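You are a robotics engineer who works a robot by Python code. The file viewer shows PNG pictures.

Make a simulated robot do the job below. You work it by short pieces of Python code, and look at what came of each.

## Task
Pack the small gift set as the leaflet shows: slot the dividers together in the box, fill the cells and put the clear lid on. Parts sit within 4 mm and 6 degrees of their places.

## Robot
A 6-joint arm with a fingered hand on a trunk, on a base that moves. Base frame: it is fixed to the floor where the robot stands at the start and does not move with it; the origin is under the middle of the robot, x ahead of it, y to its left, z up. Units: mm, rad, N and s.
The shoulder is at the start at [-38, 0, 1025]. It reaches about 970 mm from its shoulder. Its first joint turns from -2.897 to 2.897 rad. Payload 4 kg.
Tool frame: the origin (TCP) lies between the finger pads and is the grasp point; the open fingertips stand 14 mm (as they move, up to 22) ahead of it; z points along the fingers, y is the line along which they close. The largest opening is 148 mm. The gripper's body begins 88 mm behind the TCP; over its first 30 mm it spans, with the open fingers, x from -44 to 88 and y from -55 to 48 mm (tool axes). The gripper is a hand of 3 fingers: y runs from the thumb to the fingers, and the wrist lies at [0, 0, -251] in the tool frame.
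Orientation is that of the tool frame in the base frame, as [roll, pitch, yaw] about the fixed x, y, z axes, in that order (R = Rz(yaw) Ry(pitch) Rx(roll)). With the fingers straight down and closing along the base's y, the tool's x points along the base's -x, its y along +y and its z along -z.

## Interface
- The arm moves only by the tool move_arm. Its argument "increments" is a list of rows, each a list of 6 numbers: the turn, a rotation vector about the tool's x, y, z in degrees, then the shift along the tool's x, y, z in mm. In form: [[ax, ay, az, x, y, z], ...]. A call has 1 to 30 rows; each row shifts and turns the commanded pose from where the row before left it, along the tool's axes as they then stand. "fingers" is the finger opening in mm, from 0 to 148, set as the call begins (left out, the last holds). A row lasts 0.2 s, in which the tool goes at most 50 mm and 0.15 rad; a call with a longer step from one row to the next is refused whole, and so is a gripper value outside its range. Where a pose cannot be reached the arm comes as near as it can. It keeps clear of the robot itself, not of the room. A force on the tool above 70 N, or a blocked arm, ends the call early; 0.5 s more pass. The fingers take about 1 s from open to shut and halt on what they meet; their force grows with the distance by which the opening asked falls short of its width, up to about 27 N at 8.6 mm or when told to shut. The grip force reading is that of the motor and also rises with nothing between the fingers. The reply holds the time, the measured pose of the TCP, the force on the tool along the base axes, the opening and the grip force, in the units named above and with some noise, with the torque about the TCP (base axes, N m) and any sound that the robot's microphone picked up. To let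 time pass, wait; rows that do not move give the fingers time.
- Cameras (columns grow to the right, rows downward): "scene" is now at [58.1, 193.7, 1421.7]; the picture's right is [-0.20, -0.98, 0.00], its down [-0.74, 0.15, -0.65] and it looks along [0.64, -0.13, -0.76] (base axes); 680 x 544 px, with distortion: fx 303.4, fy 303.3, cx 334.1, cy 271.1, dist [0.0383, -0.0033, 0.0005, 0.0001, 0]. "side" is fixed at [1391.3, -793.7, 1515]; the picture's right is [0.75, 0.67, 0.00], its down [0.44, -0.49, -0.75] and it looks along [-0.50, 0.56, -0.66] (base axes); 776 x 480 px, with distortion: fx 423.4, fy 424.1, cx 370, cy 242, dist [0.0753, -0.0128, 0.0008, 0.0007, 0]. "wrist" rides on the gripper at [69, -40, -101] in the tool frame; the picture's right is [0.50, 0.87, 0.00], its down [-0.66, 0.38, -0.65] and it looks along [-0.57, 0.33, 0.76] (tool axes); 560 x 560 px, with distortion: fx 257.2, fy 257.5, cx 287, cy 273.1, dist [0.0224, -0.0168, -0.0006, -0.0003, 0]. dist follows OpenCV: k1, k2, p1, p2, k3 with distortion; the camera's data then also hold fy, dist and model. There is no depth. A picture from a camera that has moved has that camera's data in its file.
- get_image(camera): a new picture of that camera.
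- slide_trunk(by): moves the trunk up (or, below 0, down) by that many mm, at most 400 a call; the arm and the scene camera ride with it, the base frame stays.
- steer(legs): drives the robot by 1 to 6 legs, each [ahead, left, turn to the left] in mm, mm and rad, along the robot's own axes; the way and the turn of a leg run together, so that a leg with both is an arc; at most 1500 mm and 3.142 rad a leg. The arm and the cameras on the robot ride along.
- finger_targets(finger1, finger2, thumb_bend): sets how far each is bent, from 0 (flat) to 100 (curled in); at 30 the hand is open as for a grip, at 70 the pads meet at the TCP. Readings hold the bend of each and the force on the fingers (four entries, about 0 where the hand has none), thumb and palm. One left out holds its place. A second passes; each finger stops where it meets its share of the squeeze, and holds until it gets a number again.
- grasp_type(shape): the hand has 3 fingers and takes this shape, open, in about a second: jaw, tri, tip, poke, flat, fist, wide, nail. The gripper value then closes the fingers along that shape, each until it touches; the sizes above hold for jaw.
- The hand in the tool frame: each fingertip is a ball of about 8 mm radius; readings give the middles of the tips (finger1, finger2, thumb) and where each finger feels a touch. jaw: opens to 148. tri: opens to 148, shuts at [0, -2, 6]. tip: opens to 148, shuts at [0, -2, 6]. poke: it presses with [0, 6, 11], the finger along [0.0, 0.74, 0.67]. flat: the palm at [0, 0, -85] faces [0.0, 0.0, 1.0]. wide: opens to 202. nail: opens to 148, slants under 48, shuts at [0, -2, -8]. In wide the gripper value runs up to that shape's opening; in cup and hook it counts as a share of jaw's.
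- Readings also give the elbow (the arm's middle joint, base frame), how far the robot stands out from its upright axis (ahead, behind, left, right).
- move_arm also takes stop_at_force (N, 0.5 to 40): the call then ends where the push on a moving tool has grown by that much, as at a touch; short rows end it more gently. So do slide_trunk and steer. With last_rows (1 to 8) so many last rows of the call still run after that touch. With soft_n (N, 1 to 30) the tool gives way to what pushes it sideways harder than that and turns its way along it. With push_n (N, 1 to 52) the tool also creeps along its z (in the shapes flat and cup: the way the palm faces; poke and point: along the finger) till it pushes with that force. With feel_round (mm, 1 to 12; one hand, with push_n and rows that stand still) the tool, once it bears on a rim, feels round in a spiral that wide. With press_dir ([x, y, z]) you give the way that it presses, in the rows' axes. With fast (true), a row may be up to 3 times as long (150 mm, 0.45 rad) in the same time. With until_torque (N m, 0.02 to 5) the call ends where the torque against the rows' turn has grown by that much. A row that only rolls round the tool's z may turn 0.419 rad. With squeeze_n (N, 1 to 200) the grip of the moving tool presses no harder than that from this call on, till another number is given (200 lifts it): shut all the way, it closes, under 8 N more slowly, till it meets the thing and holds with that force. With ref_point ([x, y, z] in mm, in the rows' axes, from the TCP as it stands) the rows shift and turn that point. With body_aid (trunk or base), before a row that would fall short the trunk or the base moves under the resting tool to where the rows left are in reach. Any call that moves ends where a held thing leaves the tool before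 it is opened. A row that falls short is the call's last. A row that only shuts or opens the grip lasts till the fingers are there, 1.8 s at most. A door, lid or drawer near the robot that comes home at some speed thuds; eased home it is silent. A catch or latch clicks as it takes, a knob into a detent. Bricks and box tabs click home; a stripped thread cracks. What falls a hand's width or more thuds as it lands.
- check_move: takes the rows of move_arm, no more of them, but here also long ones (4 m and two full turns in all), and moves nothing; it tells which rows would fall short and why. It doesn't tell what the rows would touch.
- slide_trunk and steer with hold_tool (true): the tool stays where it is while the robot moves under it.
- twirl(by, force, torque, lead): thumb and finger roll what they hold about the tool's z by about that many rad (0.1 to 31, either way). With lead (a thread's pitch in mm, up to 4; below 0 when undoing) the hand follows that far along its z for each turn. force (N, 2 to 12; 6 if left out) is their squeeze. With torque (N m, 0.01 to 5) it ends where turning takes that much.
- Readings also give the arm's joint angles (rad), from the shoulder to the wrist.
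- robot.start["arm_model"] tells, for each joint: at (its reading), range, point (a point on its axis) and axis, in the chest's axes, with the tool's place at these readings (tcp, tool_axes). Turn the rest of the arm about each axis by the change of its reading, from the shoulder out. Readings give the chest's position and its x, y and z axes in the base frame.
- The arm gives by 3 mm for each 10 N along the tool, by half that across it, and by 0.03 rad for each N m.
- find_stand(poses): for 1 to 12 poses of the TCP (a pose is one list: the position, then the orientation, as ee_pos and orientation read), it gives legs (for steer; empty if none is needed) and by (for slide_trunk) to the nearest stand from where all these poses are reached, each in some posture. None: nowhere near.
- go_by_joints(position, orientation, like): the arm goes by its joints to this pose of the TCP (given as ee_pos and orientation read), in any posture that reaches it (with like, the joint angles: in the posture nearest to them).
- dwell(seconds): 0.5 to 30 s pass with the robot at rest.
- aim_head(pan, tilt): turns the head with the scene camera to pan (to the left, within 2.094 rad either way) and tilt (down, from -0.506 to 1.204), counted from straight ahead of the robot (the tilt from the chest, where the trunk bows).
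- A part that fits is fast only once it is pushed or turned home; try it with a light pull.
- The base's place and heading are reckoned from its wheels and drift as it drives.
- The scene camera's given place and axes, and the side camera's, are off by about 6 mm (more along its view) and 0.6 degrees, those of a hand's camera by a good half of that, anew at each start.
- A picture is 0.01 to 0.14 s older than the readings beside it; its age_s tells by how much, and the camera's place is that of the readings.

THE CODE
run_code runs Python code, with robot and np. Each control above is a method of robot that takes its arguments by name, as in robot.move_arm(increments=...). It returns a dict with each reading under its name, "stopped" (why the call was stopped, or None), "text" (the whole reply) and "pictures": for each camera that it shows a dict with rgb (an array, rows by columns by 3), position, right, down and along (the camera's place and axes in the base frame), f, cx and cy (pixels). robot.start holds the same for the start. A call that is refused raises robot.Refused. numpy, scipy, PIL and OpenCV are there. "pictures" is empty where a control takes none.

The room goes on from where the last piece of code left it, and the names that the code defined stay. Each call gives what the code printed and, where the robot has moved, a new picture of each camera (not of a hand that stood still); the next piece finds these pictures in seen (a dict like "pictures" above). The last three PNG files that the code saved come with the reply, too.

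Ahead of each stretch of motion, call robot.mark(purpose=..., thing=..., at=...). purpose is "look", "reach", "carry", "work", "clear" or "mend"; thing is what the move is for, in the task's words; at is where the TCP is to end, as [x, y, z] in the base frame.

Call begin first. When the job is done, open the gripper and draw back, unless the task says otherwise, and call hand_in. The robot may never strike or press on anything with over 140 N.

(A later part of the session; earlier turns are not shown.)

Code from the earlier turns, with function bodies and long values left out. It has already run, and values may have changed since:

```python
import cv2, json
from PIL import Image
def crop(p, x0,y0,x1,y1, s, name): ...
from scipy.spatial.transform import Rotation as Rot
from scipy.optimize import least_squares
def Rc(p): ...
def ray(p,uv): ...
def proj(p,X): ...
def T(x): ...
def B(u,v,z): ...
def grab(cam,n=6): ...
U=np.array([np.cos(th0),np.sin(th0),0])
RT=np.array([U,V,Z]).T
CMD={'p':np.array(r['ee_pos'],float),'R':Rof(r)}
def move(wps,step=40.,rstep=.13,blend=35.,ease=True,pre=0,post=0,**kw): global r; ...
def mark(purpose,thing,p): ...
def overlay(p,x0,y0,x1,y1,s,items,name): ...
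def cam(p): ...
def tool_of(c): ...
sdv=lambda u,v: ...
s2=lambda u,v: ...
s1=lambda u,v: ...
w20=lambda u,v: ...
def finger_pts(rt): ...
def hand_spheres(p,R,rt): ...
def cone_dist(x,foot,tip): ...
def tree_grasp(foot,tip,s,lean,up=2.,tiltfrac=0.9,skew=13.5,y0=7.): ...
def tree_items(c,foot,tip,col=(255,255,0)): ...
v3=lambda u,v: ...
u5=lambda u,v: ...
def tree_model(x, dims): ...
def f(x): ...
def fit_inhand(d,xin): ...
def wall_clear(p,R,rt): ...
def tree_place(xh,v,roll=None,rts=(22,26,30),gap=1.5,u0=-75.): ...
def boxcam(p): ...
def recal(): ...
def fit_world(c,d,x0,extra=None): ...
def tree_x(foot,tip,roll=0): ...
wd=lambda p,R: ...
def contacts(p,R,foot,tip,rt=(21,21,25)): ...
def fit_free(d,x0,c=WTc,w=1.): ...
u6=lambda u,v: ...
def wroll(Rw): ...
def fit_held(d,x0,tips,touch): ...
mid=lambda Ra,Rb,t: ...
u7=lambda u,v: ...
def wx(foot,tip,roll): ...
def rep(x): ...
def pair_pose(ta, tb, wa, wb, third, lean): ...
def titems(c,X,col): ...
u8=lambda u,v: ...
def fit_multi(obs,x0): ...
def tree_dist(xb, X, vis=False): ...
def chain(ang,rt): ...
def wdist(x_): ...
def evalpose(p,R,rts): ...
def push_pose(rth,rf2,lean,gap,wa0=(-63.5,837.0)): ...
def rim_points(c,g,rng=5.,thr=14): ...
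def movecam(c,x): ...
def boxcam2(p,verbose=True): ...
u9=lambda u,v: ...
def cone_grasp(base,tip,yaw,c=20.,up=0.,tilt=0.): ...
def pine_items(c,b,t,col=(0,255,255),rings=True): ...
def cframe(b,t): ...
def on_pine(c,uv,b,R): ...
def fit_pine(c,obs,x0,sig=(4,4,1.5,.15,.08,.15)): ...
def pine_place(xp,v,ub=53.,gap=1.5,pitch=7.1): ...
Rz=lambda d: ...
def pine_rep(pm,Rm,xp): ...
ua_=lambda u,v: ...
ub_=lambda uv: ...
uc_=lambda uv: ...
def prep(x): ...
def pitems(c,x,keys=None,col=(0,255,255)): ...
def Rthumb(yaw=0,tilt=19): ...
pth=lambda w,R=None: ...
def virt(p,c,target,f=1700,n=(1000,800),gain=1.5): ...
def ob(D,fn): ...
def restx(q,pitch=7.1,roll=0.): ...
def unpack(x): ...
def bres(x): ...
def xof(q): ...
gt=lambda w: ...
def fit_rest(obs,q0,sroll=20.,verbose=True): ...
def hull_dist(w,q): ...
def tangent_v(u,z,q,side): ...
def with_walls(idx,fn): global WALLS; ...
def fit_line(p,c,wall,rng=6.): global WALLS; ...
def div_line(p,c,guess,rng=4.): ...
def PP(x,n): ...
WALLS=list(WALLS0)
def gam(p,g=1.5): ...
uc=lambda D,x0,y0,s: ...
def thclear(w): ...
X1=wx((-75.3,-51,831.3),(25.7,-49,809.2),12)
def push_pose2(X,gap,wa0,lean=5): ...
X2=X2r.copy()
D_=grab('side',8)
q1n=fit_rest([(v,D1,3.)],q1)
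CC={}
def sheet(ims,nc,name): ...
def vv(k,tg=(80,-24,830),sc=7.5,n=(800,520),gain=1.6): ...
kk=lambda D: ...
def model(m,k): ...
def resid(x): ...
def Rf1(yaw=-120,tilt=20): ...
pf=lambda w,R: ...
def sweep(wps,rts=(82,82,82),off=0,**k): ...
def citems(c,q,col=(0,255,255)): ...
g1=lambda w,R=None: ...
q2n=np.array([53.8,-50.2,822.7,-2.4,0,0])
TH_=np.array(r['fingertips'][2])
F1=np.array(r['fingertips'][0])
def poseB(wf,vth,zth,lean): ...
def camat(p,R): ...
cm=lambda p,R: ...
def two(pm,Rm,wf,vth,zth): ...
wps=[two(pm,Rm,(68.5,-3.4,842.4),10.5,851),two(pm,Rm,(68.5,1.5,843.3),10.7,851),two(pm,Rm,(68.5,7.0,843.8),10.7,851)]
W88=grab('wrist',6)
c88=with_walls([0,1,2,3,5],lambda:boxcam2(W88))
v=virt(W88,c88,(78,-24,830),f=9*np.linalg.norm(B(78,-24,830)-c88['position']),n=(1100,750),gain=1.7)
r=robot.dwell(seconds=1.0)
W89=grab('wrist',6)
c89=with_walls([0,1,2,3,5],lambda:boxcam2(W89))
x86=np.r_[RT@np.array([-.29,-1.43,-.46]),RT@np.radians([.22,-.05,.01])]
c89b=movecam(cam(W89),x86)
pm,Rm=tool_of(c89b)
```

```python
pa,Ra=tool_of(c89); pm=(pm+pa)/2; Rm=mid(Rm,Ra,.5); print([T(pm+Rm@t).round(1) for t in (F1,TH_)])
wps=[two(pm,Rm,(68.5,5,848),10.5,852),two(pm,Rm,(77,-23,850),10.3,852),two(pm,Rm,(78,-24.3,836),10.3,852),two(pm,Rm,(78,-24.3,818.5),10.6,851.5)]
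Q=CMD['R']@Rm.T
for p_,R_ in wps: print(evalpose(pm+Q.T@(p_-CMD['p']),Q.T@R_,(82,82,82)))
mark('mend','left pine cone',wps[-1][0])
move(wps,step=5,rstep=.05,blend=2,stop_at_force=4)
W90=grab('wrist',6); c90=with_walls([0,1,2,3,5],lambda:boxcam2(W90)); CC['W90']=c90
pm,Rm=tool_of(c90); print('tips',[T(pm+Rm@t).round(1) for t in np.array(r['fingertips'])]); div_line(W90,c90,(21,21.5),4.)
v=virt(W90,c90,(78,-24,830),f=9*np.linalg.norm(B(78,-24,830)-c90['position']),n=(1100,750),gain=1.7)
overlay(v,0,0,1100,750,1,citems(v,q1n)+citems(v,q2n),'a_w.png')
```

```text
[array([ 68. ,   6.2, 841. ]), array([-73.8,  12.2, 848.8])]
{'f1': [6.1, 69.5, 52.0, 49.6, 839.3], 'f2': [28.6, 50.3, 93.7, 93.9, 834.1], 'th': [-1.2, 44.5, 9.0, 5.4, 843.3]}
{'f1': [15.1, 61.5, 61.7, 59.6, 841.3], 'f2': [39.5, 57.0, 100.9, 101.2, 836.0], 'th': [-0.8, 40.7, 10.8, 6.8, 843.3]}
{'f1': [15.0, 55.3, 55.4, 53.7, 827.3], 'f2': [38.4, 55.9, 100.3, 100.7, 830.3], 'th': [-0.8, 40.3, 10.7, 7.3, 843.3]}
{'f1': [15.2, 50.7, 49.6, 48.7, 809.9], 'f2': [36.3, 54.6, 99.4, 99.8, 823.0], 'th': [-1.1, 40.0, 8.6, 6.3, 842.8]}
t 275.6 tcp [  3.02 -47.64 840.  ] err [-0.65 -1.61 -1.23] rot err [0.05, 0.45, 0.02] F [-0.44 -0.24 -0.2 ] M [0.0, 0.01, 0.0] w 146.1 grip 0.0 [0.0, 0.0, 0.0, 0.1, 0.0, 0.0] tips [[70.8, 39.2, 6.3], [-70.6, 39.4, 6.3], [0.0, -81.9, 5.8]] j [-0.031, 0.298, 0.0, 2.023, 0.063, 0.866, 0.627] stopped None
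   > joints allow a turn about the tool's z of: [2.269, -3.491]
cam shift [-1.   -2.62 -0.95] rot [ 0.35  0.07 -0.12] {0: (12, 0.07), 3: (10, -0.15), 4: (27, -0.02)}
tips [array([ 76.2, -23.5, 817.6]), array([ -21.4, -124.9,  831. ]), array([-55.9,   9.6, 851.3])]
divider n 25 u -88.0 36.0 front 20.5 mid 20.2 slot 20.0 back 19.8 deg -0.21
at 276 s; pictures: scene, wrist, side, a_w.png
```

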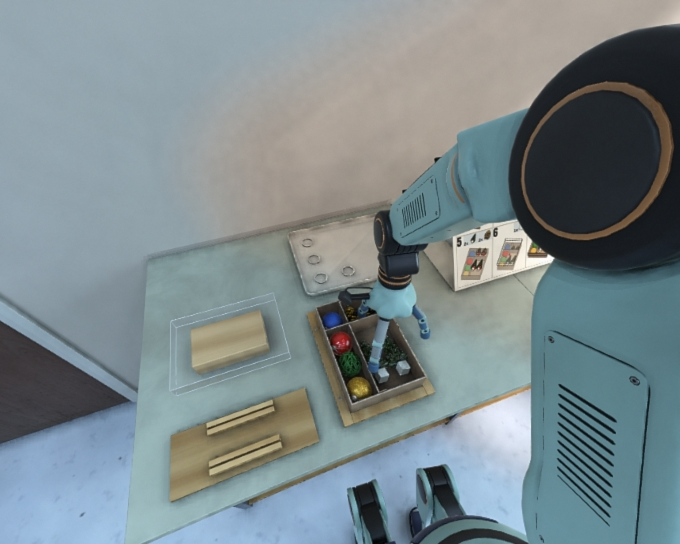

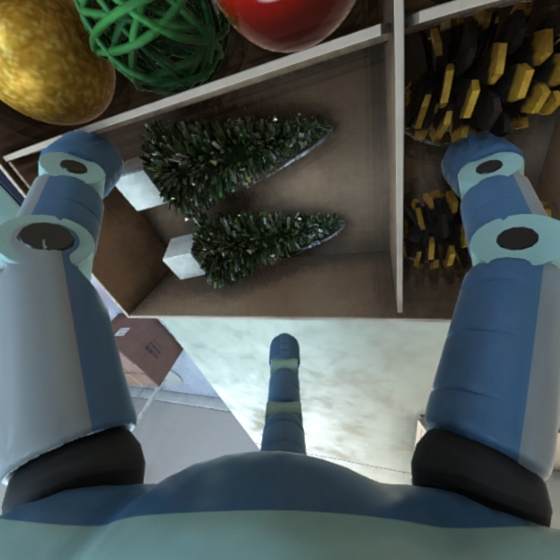

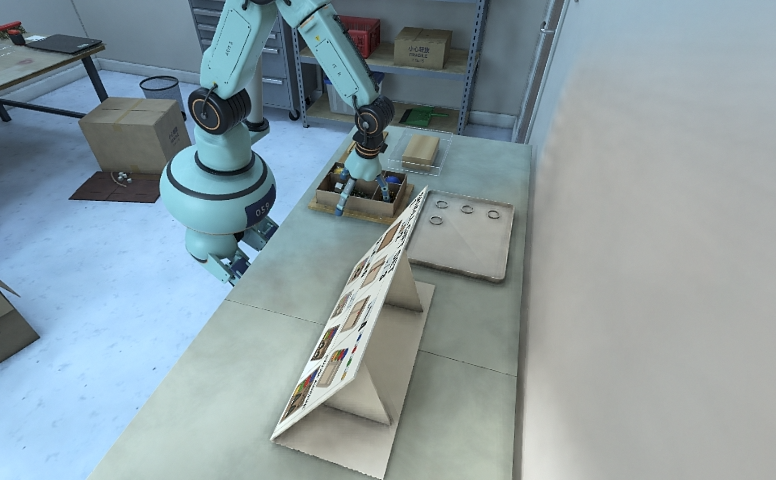

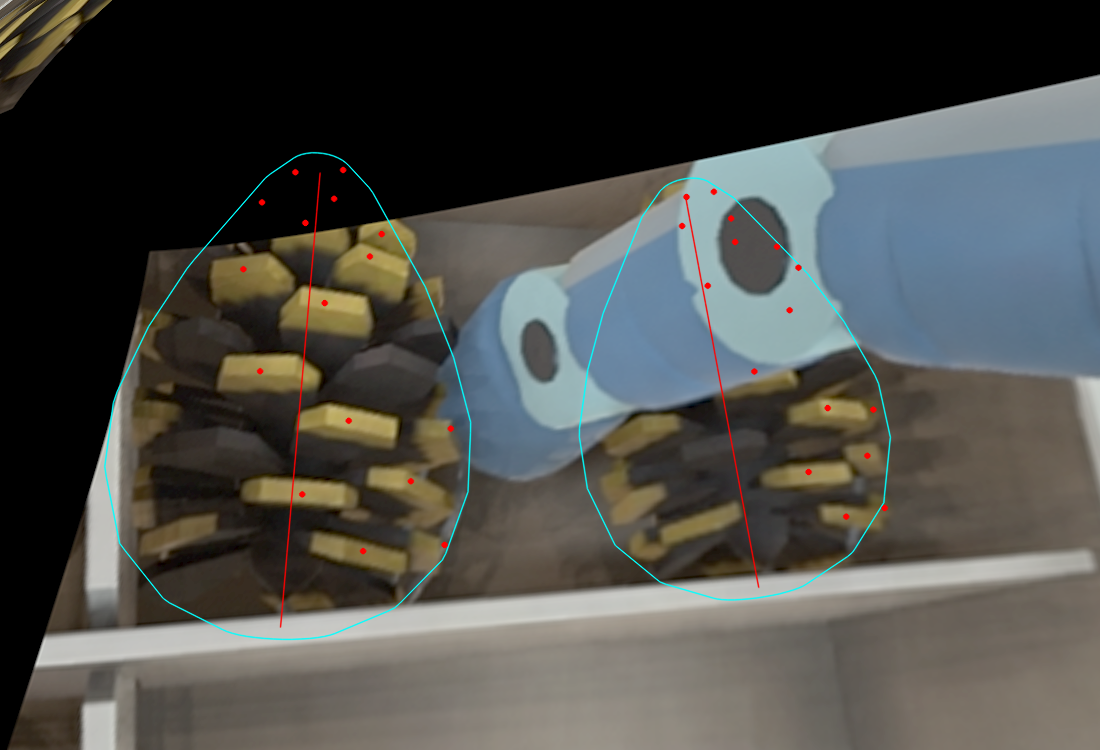

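```python
w_=two(pm,Rm,(77,-15.5,818),10.3,851.3)
mark('mend','left pine cone',w_[0])
move([w_],step=.5,rstep=.006,ease=False,stop_at_force=1.5)
W91=grab('wrist',4); c91=with_walls([0,1,2,3,5],lambda:boxcam2(W91)); CC['W91']=c91
pm,Rm=tool_of(c91); print('tips',[T(pm+Rm@t).round(1) for t in np.array(r['fingertips'])]); div_line(W91,c91,(21,21.5),4.)
v=virt(W91,c91,(78,-24,830),f=9*np.linalg.norm(B(78,-24,830)-c91['position']),n=(1100,750),gain=1.7)
overlay(v,0,0,1100,750,1,citems(v,q1n)+citems(v,q2n),'a_w.png')
```

```text
t 277.8 tcp [  4.67 -46.2  842.2 ] err [ 0.51 -4.58  1.43] rot err [-0.14, 0.45, -1.55] F [-0.05 -1.08  0.1 ] M [0.0, 0.01, -0.01] w 146.7 grip 0.1 [0.9, 0.0, 0.1, 0.0, 0.2, 0.0] tips [[71.3, 42.0, 5.6], [-70.6, 39.4, 6.3], [0.0, -81.9, 5.8]] j [-0.035, 0.3, 0.0, 2.021, 0.063, 0.862, 0.595] stopped stopped in row 8: the force on the tool changed by as much as was asked; the commanded pose now lies on the row's line, as far along as the tool got
   > touch: [[75.9, 36.1, 7.0], -, -]
   > joints allow a turn about the tool's z of: [2.269, -3.491]
   > stopped in row 8: the force on the tool changed by as much as was asked; the commanded pose now lies on the row's line, as far along as the tool got
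cam shift [-0.35 -3.98 -1.87] rot [0.36 0.02 0.01] {0: (11, 0.07), 3: (8, -0.04), 4: (27, -0.02)}
tips [array([ 79.1, -21.4, 817.5]), array([ -17.4, -124.8,  829.6]), array([-56.8,   8.3, 850.8])]
divider n 25 u -88.0 41.0 front 17.3 mid 19.1 slot 19.9 back 20.9 deg 0.97
at 278 s; pictures: scene, wrist, side, a_w.png
```

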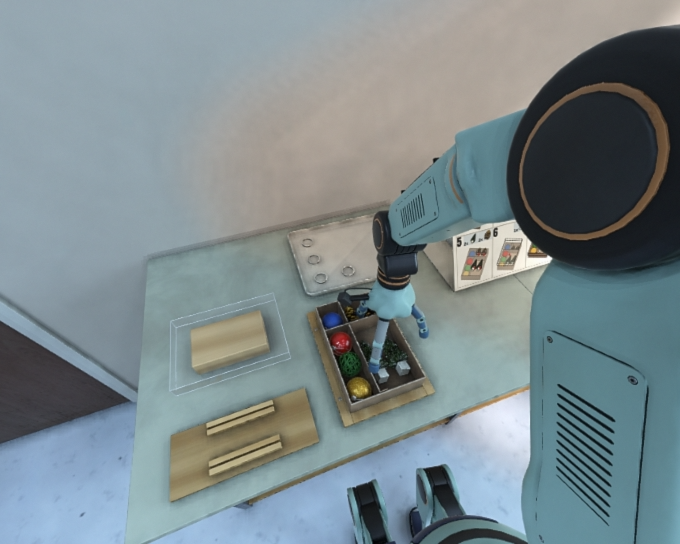

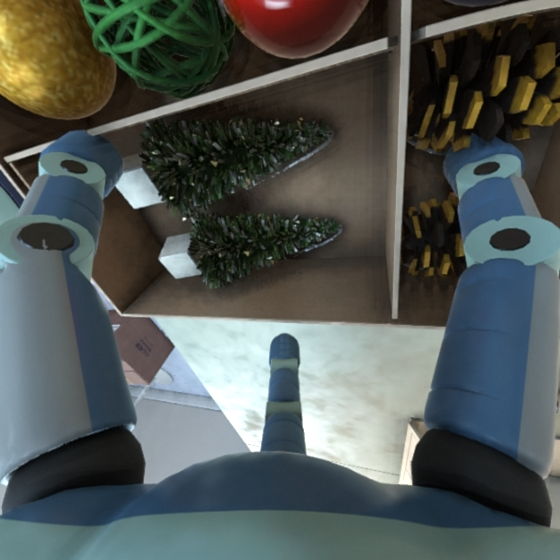

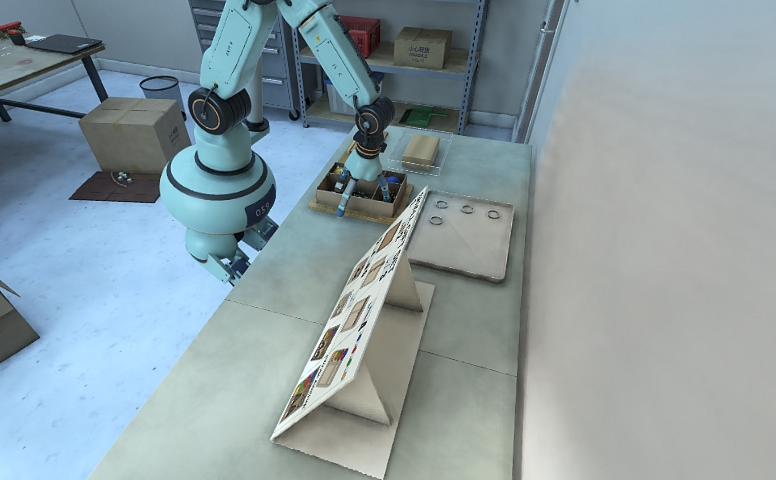

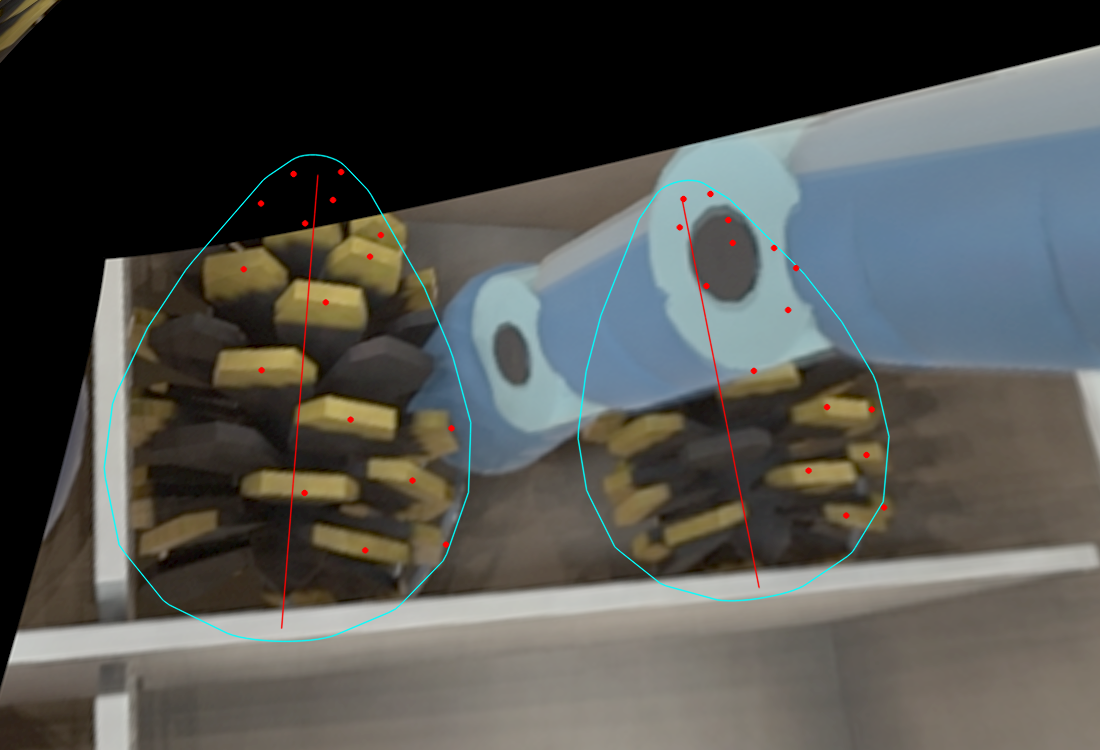

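```python
f0=T(pm+Rm@F1); t0=T(pm+Rm@TH_); print(f0,t0)
wps=[two(pm,Rm,(f0[0],f0[1]+1.1,f0[2]+1),t0[1]+1.6,851),two(pm,Rm,(f0[0],f0[1]+1.1,f0[2]+7),t0[1]+1.8,851),two(pm,Rm,(f0[0],f0[1]+1.4,f0[2]+13),t0[1]+1.8,851)]
mark('mend','left pine cone',wps[-1][0])
move(wps,step=.9,rstep=.011,blend=.5,ease=False,stop_at_force=6)
W92=grab('wrist',4); c92=with_walls([0,1,2,3,5],lambda:boxcam2(W92)); CC['W92']=c92
pm,Rm=tool_of(c92); print('tips',[T(pm+Rm@t).round(1) for t in np.array(r['fingertips'])]); div_line(W92,c92,(20,21.5),4.)
v=virt(W92,c92,(78,-24,830),f=9*np.linalg.norm(B(78,-24,830)-c92['position']),n=(1100,750),gain=1.7)
overlay(v,0,0,1100,750,1,citems(v,q1n)+citems(v,q2n),'a_w.png')
```

```text
[ 78.31 -21.   817.53] [-56.76   8.29 850.78]
t 280.3 tcp [  1.09 -43.45 847.2 ] err [-2.01  1.02 -1.65] rot err [-0.14, 0.17, 0.05] F [-0.25 -4.62  0.  ] M [-0.04, 0.06, -0.26] w 147.8 grip 0.0 [3.3, 0.0, 0.0, 0.1, 0.7, 0.0] tips [[71.2, 41.8, 5.7], [-70.6, 39.4, 6.3], [0.0, -81.9, 5.8]] j [-0.045, 0.232, 0.0, 2.1, 0.054, 0.761, 0.607] stopped None
   > touch: [[78.6, 39.5, 10.8], -, [4.3, -89.3, 11.6]]
   > joints allow a turn about the tool's z of: [2.269, -3.491]
cam shift [-1.47  0.09 -1.78] rot [ 0.49 -0.15 -1.06] {0: (7, -0.14), 4: (29, -0.02)}
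tips [array([ 76.5, -18. , 829.9]), array([ -22.3, -119.7,  834.7]), array([-61. ,  14.3, 850.2])]
divider n 4 u -83.0 -49.0 front 16.0 mid 26.0 slot 30.4 back 35.9 deg 5.34
at 281 s; pictures: scene, wrist, side, a_w.png
```

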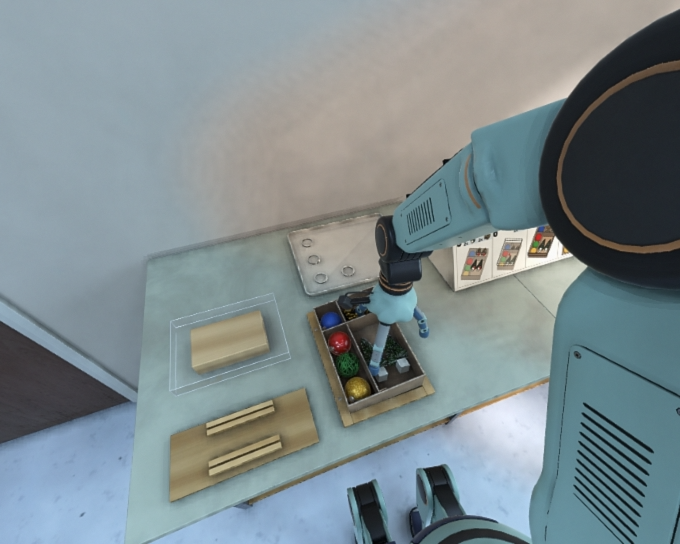

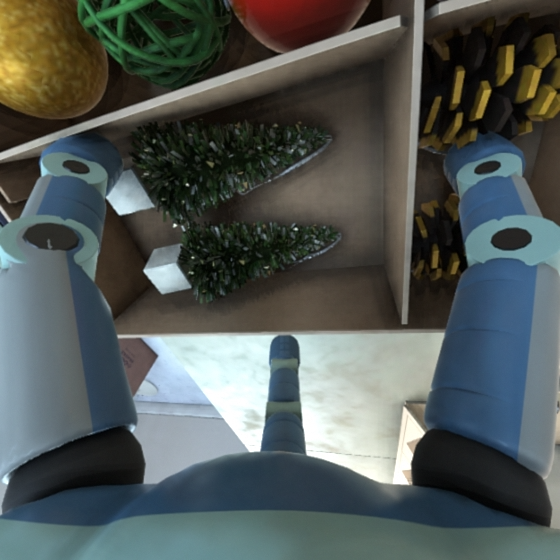

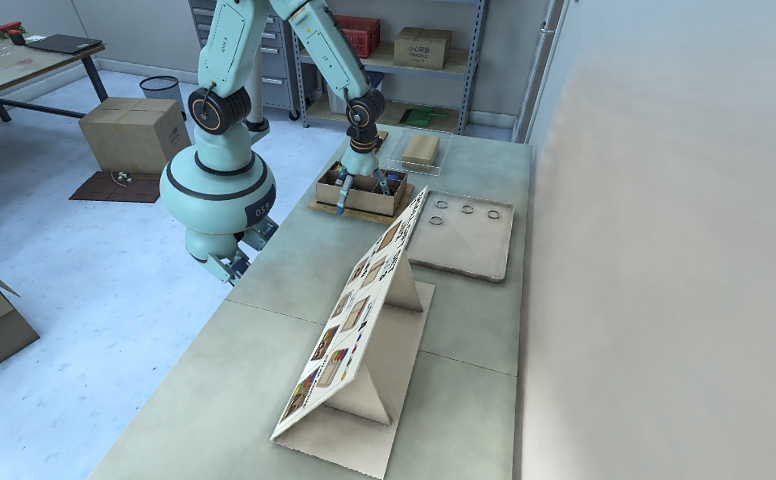

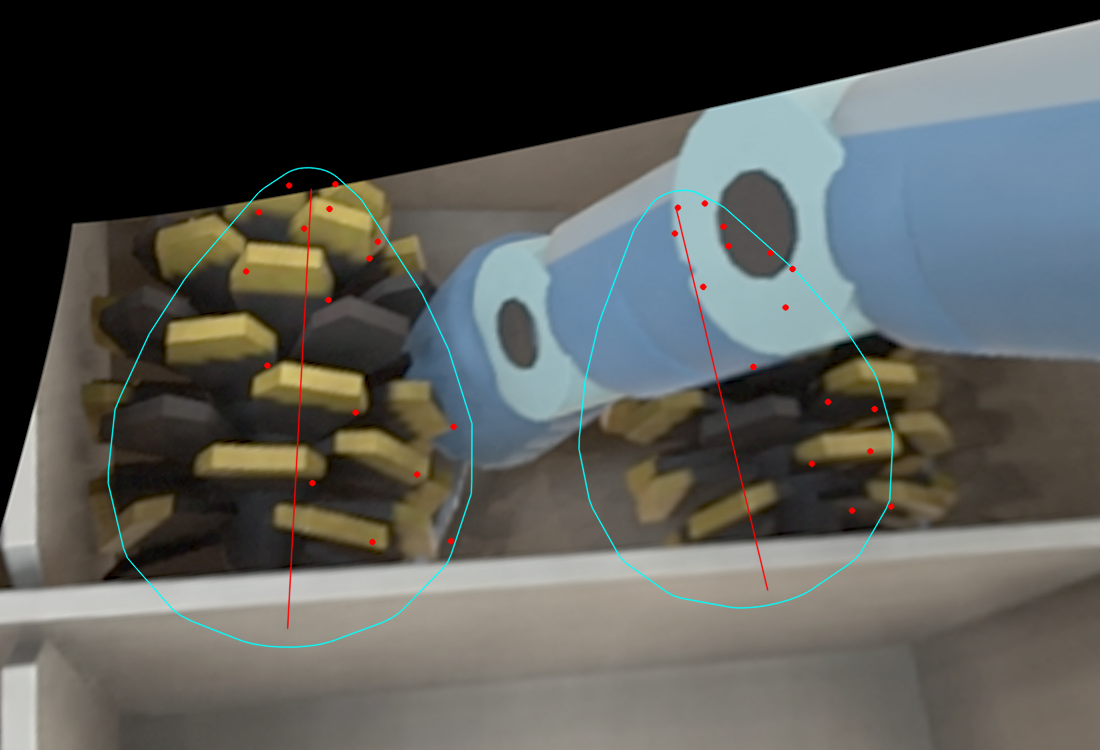

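```python
S2=grab('scene',4); D2_=grab('side',4)
crop(S2,295,275,455,435,6,'a_s.png'); 
a=cv2.resize(D_['rgb'][140:235,295:425],None,fx=6,fy=6,interpolation=cv2.INTER_CUBIC); b=cv2.resize(D2_['rgb'][140:235,295:425],None,fx=6,fy=6,interpolation=cv2.INTER_CUBIC)
Image.fromarray(np.hstack([a,b])).save('a_d.png')
```

```text
at 281 s; pictures: a_s.png, a_d.png
```

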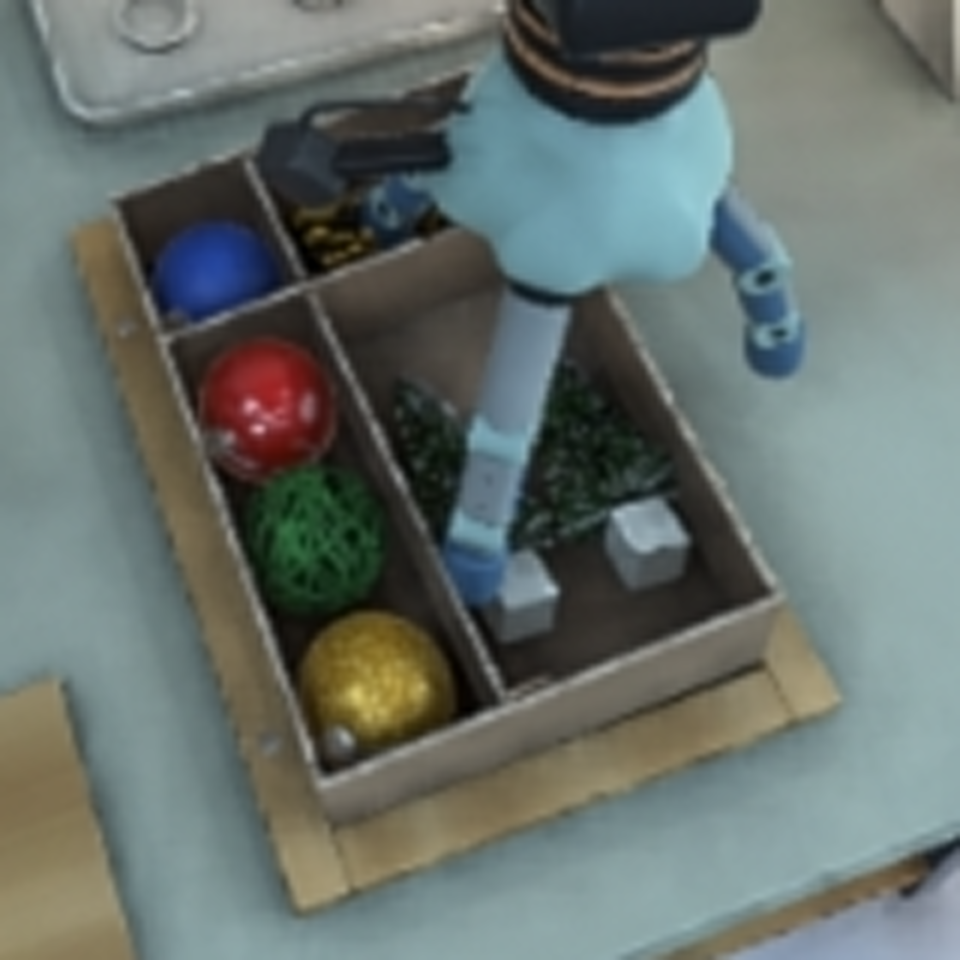

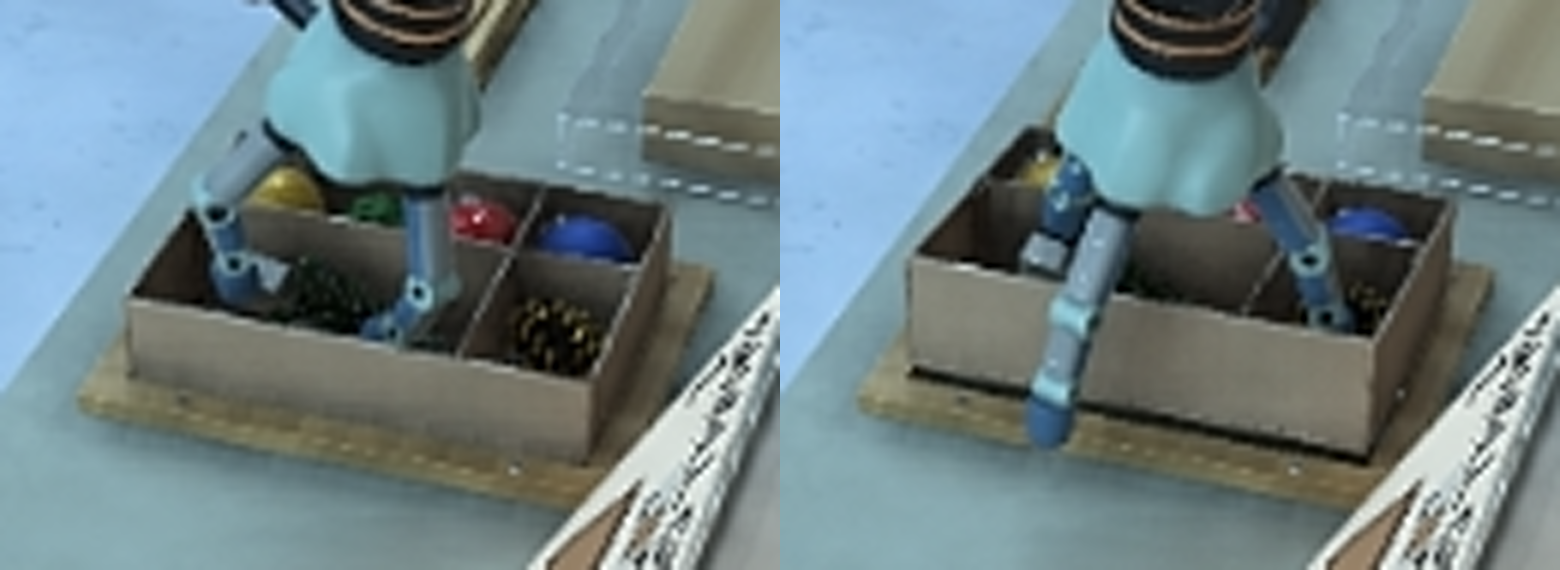

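```python
def boxcam3(p,c0,rngs=(7.,3.,2.),sp=2.,sr=.003,verbose=True):
    g=p['rgb'].astype(np.float32); x=np.zeros(6)
    for rng in rngs:
        pts=rim_points(movecam(c0,x),g,rng); UV=np.array([q[1] for q in pts]); X_=np.array([q[2] for q in pts]); N=np.array([q[3] for q in pts]); wi=np.array([q[0] for q in pts])
        D0=np.array([ray(c0,uv)[1] if isinstance(ray(c0,uv),tuple) else np.ravel(ray(c0,uv)) for uv in UV])
        def res(x):
            D=D0@Rot.from_rotvec(x[3:6]).as_matrix().T; o=c0['position']+x[:3]; H=o+D*((X_[:,2]-o[2])/D[:,2])[:,None]; return ((H-X_)*N).sum(1)
        x=least_squares(lambda x:np.r_[res(x)/(.5 if rng<5 else 1.5),x[:3]/sp,x[3:]/sr],x,loss='soft_l1').x
    e=res(x)
    if verbose: print('cam shift',RT.T@x[:3],'rot',np.degrees(RT.T@x[3:]),{int(k):(int((wi==k).sum()),round(float(np.median(e[wi==k])),2)) for k in set(wi)})
    return movecam(c0,x)
def tiltcam(c,deg,piv=(0,77.5,810)):
    Rr=Rot.from_rotvec(U*np.radians(deg)).as_matrix(); c=dict(c); c['position']=B(*piv)+Rr@(c['position']-B(*piv))
    for k in('right','down','along'): c[k]=Rr@c[k]
    return c
wl=lambda c,idx:[('line',proj(c,[B(*(np.array(a)+t*(np.array(b)-np.array(a))),z) for t in np.linspace(0,1,12)]),(0,255,255)) for a,b,z in [WALLS[i] for i in idx]]
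c0=movecam(cam(W92),np.r_[RT@np.array([-.8,-2.5,-1.2]),RT@np.radians([.35,.02,-.05])])
ct=tiltcam(c0,5.); ct=boxcam3(W92,ct,sp=2,sr=.01)
div_line(W92,ct,(20,21.5),4.)
overlay(W92,0,0,560,360,2.5,wl(ct,(0,3,4,5))+titems(ct,X2,(255,0,0))+titems(ct,X1,(255,255,0)),'a_s.png')
v=virt(W92,ct,(78,-24,830),f=9*np.linalg.norm(B(78,-24,830)-ct['position']),n=(1100,750),gain=1.7)
overlay(v,0,0,1100,750,1,citems(v,q1n)+citems(v,q2n),'a_w.png'); p_,R_=tool_of(ct); print([T(p_+R_@t).round(1) for t in (F1,TH_)])
print(np.degrees(RT.T@Rot.from_matrix(Rc(ct)@Rc(c0).T).as_rotvec()))
```

```text
cam shift [ 2.77  1.57 -3.57] rot [-0.77  0.59 -0.86] {0: (1, 0.05), 3: (8, -0.03), 4: (25, -0.02), 5: (26, -0.03)}
divider n 22 u -73.0 31.0 front 18.3 mid 20.2 slot 21.0 back 22.1 deg 1.02
[array([ 78.1, -21.8, 818.2]), array([-58.7,   8.3, 842.4])]
[ 4.23  0.55 -0.89]
at 281 s; pictures: a_s.png, a_w.png
```

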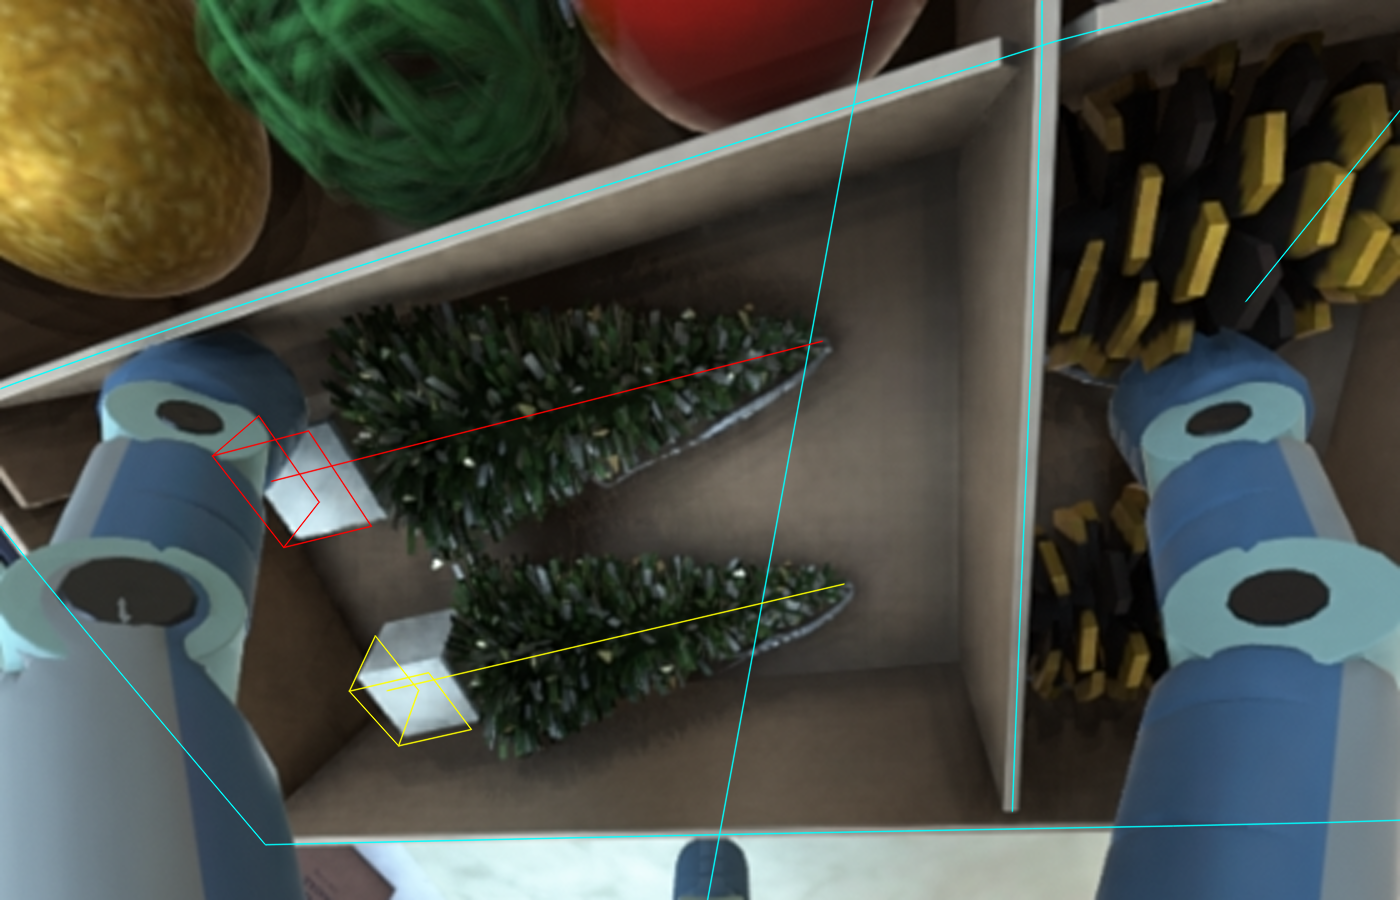

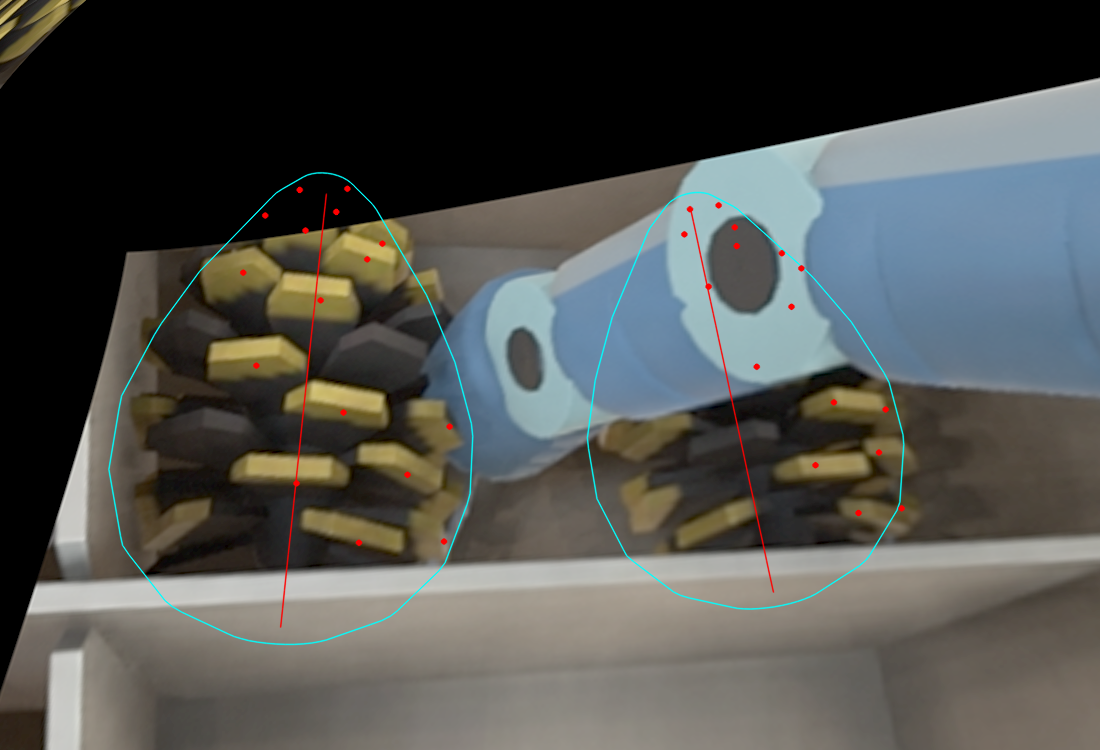

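```python
xb=np.r_[RT@np.array([-.8,-2.5,-1.2]),RT@np.radians([.35,.02,-.05])]
for k in ('W90','W91','W92'):
    p_,R_=tool_of(movecam(cam(globals()[k]),xb)); print(k,[T(p_+R_@t).round(1) for t in (F1,TH_)])
pm,Rm=p_,R_; f0=T(pm+Rm@F1); t0=T(pm+Rm@TH_)
w_=two(pm,Rm,(f0[0],f0[1]-2.2,f0[2]),t0[1]-2.6,t0[2])
mark('mend','box',w_[0])
move([w_],step=.25,rstep=.004,ease=False,post=2)
W93=grab('wrist',3); D3=grab('side',3)
c0=movecam(cam(W93),xb); p_,R_=tool_of(c0); print([T(p_+R_@t).round(1) for t in (F1,TH_)])
b=cv2.resize(D3['rgb'][140:235,295:425],None,fx=6,fy=6,interpolation=cv2.INTER_CUBIC); a=cv2.resize(D2_['rgb'][140:235,295:425],None,fx=6,fy=6,interpolation=cv2.INTER_CUBIC)
Image.fromarray(np.hstack([a,b])).save('a_d.png')
overlay(W93,0,0,560,360,2.5,wl(c0,(0,3,4,5)),'a_s.png')
```

```text
W90 [array([ 78.2, -24.6, 817.4]), array([-55.6,   9.6, 851. ])]
W91 [array([ 77.8, -19.6, 818.2]), array([-57.2,   9.9, 851.5])]
W92 [array([ 77. , -19.7, 830.4]), array([-60.5,   9.9, 851. ])]
t 283.4 tcp [  2.61 -46.13 847.1 ] err [-0.57  0.77 -1.75] rot err [-0.11, -0.03, 0.24] F [-0.65 -2.12 -0.7 ] M [-0.05, 0.04, -0.11] w 147.2 grip 0.0 [1.8, 0.0, 0.0, 0.1, 0.5, 0.1] tips [[71.2, 41.8, 5.7], [-70.6, 39.4, 6.3], [0.0, -81.9, 5.8]] j [-0.04, 0.234, 0.0, 2.1, 0.054, 0.759, 0.595] stopped None
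   > mean force: [1.06, -2.29, -0.3]
   > touch: [[79.3, 41.9, 12.0], -, [5.0, -88.6, 12.0]]
   > joints allow a turn about the tool's z of: [2.269, -3.491]
[array([ 77. , -20.3, 830. ]), array([-60.7,   8.6, 850.4])]
at 284 s; pictures: scene, wrist, side, a_d.png, a_s.png
```

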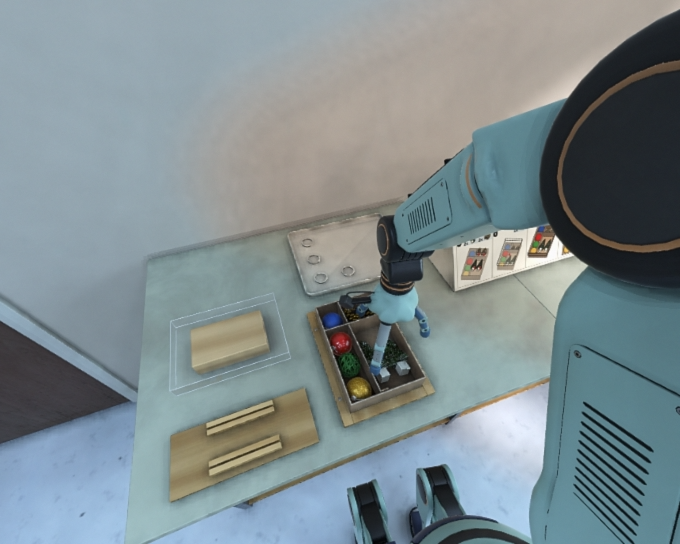

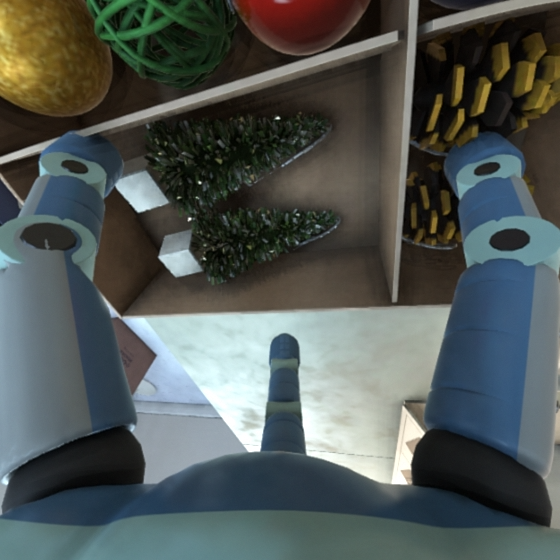

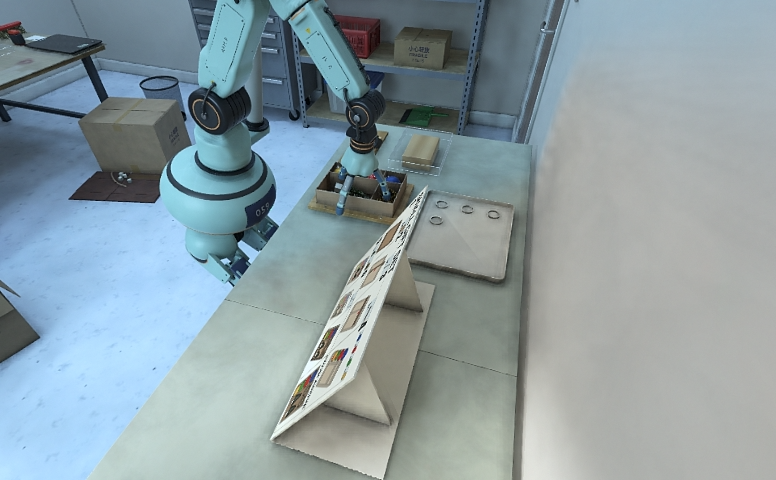

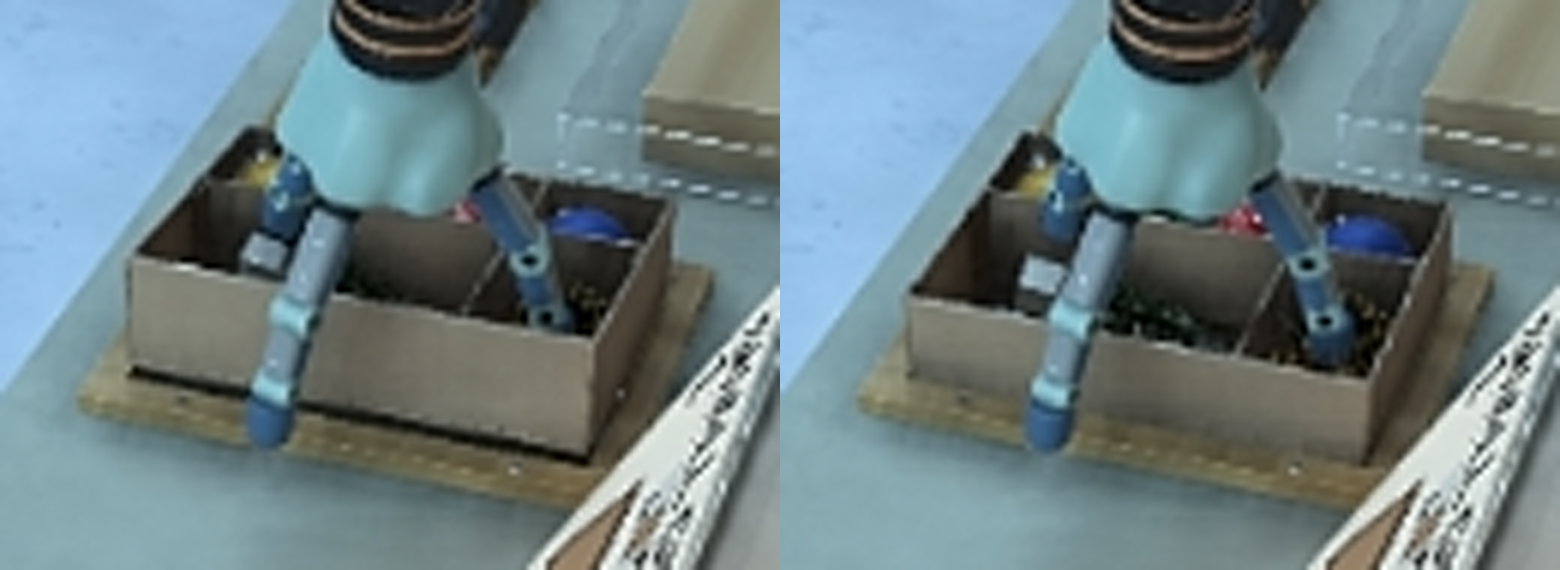

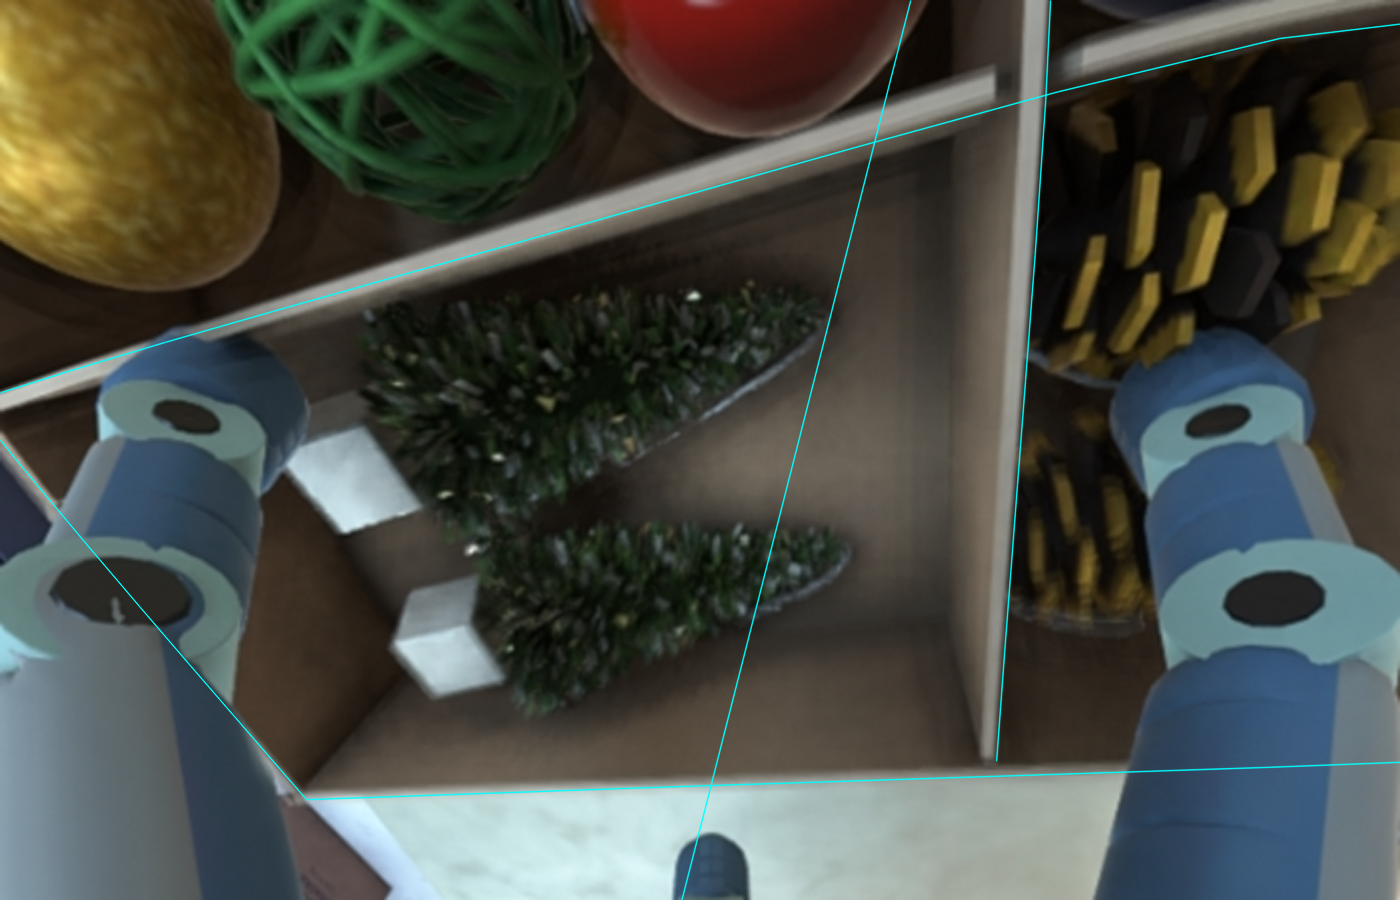

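```python
W94=grab('wrist',6); c0=movecam(cam(W94),xb); c94=with_walls([0,1,2,3,5],lambda:boxcam3(W94,c0)); CC['W94']=c94
pm,Rm=tool_of(c94); print([T(pm+Rm@t).round(1) for t in (F1,TH_)]); div_line(W94,c94,(19,23),4.)
overlay(W94,0,0,560,360,2.5,wl(c94,(0,3,5))+titems(c94,X2,(255,0,0))+titems(c94,X1,(255,255,0)),'a_s.png')
v=virt(W94,c94,(78,-24,830),f=9*np.linalg.norm(B(78,-24,830)-c94['position']),n=(1100,750),gain=1.7)
overlay(v,0,0,1100,750,1,citems(v,q1n)+citems(v,q2n),'a_w.png')
S3=grab('scene',6); crop(S3,295,275,455,435,6,'a_d.png')
```

```text
cam shift [1.23 0.36 0.81] rot [-0.03 -0.12  0.1 ] {0: (10, -0.09), 3: (9, 0.07), 4: (28, -0.04)}
[array([ 78.6, -20. , 830.9]), array([-59.2,   8.7, 851. ])]
divider n 28 u -88.0 46.0 front 17.6 mid 20.8 slot 22.2 back 23.9 deg 1.71
at 284 s; pictures: a_s.png, a_w.png, a_d.png
```

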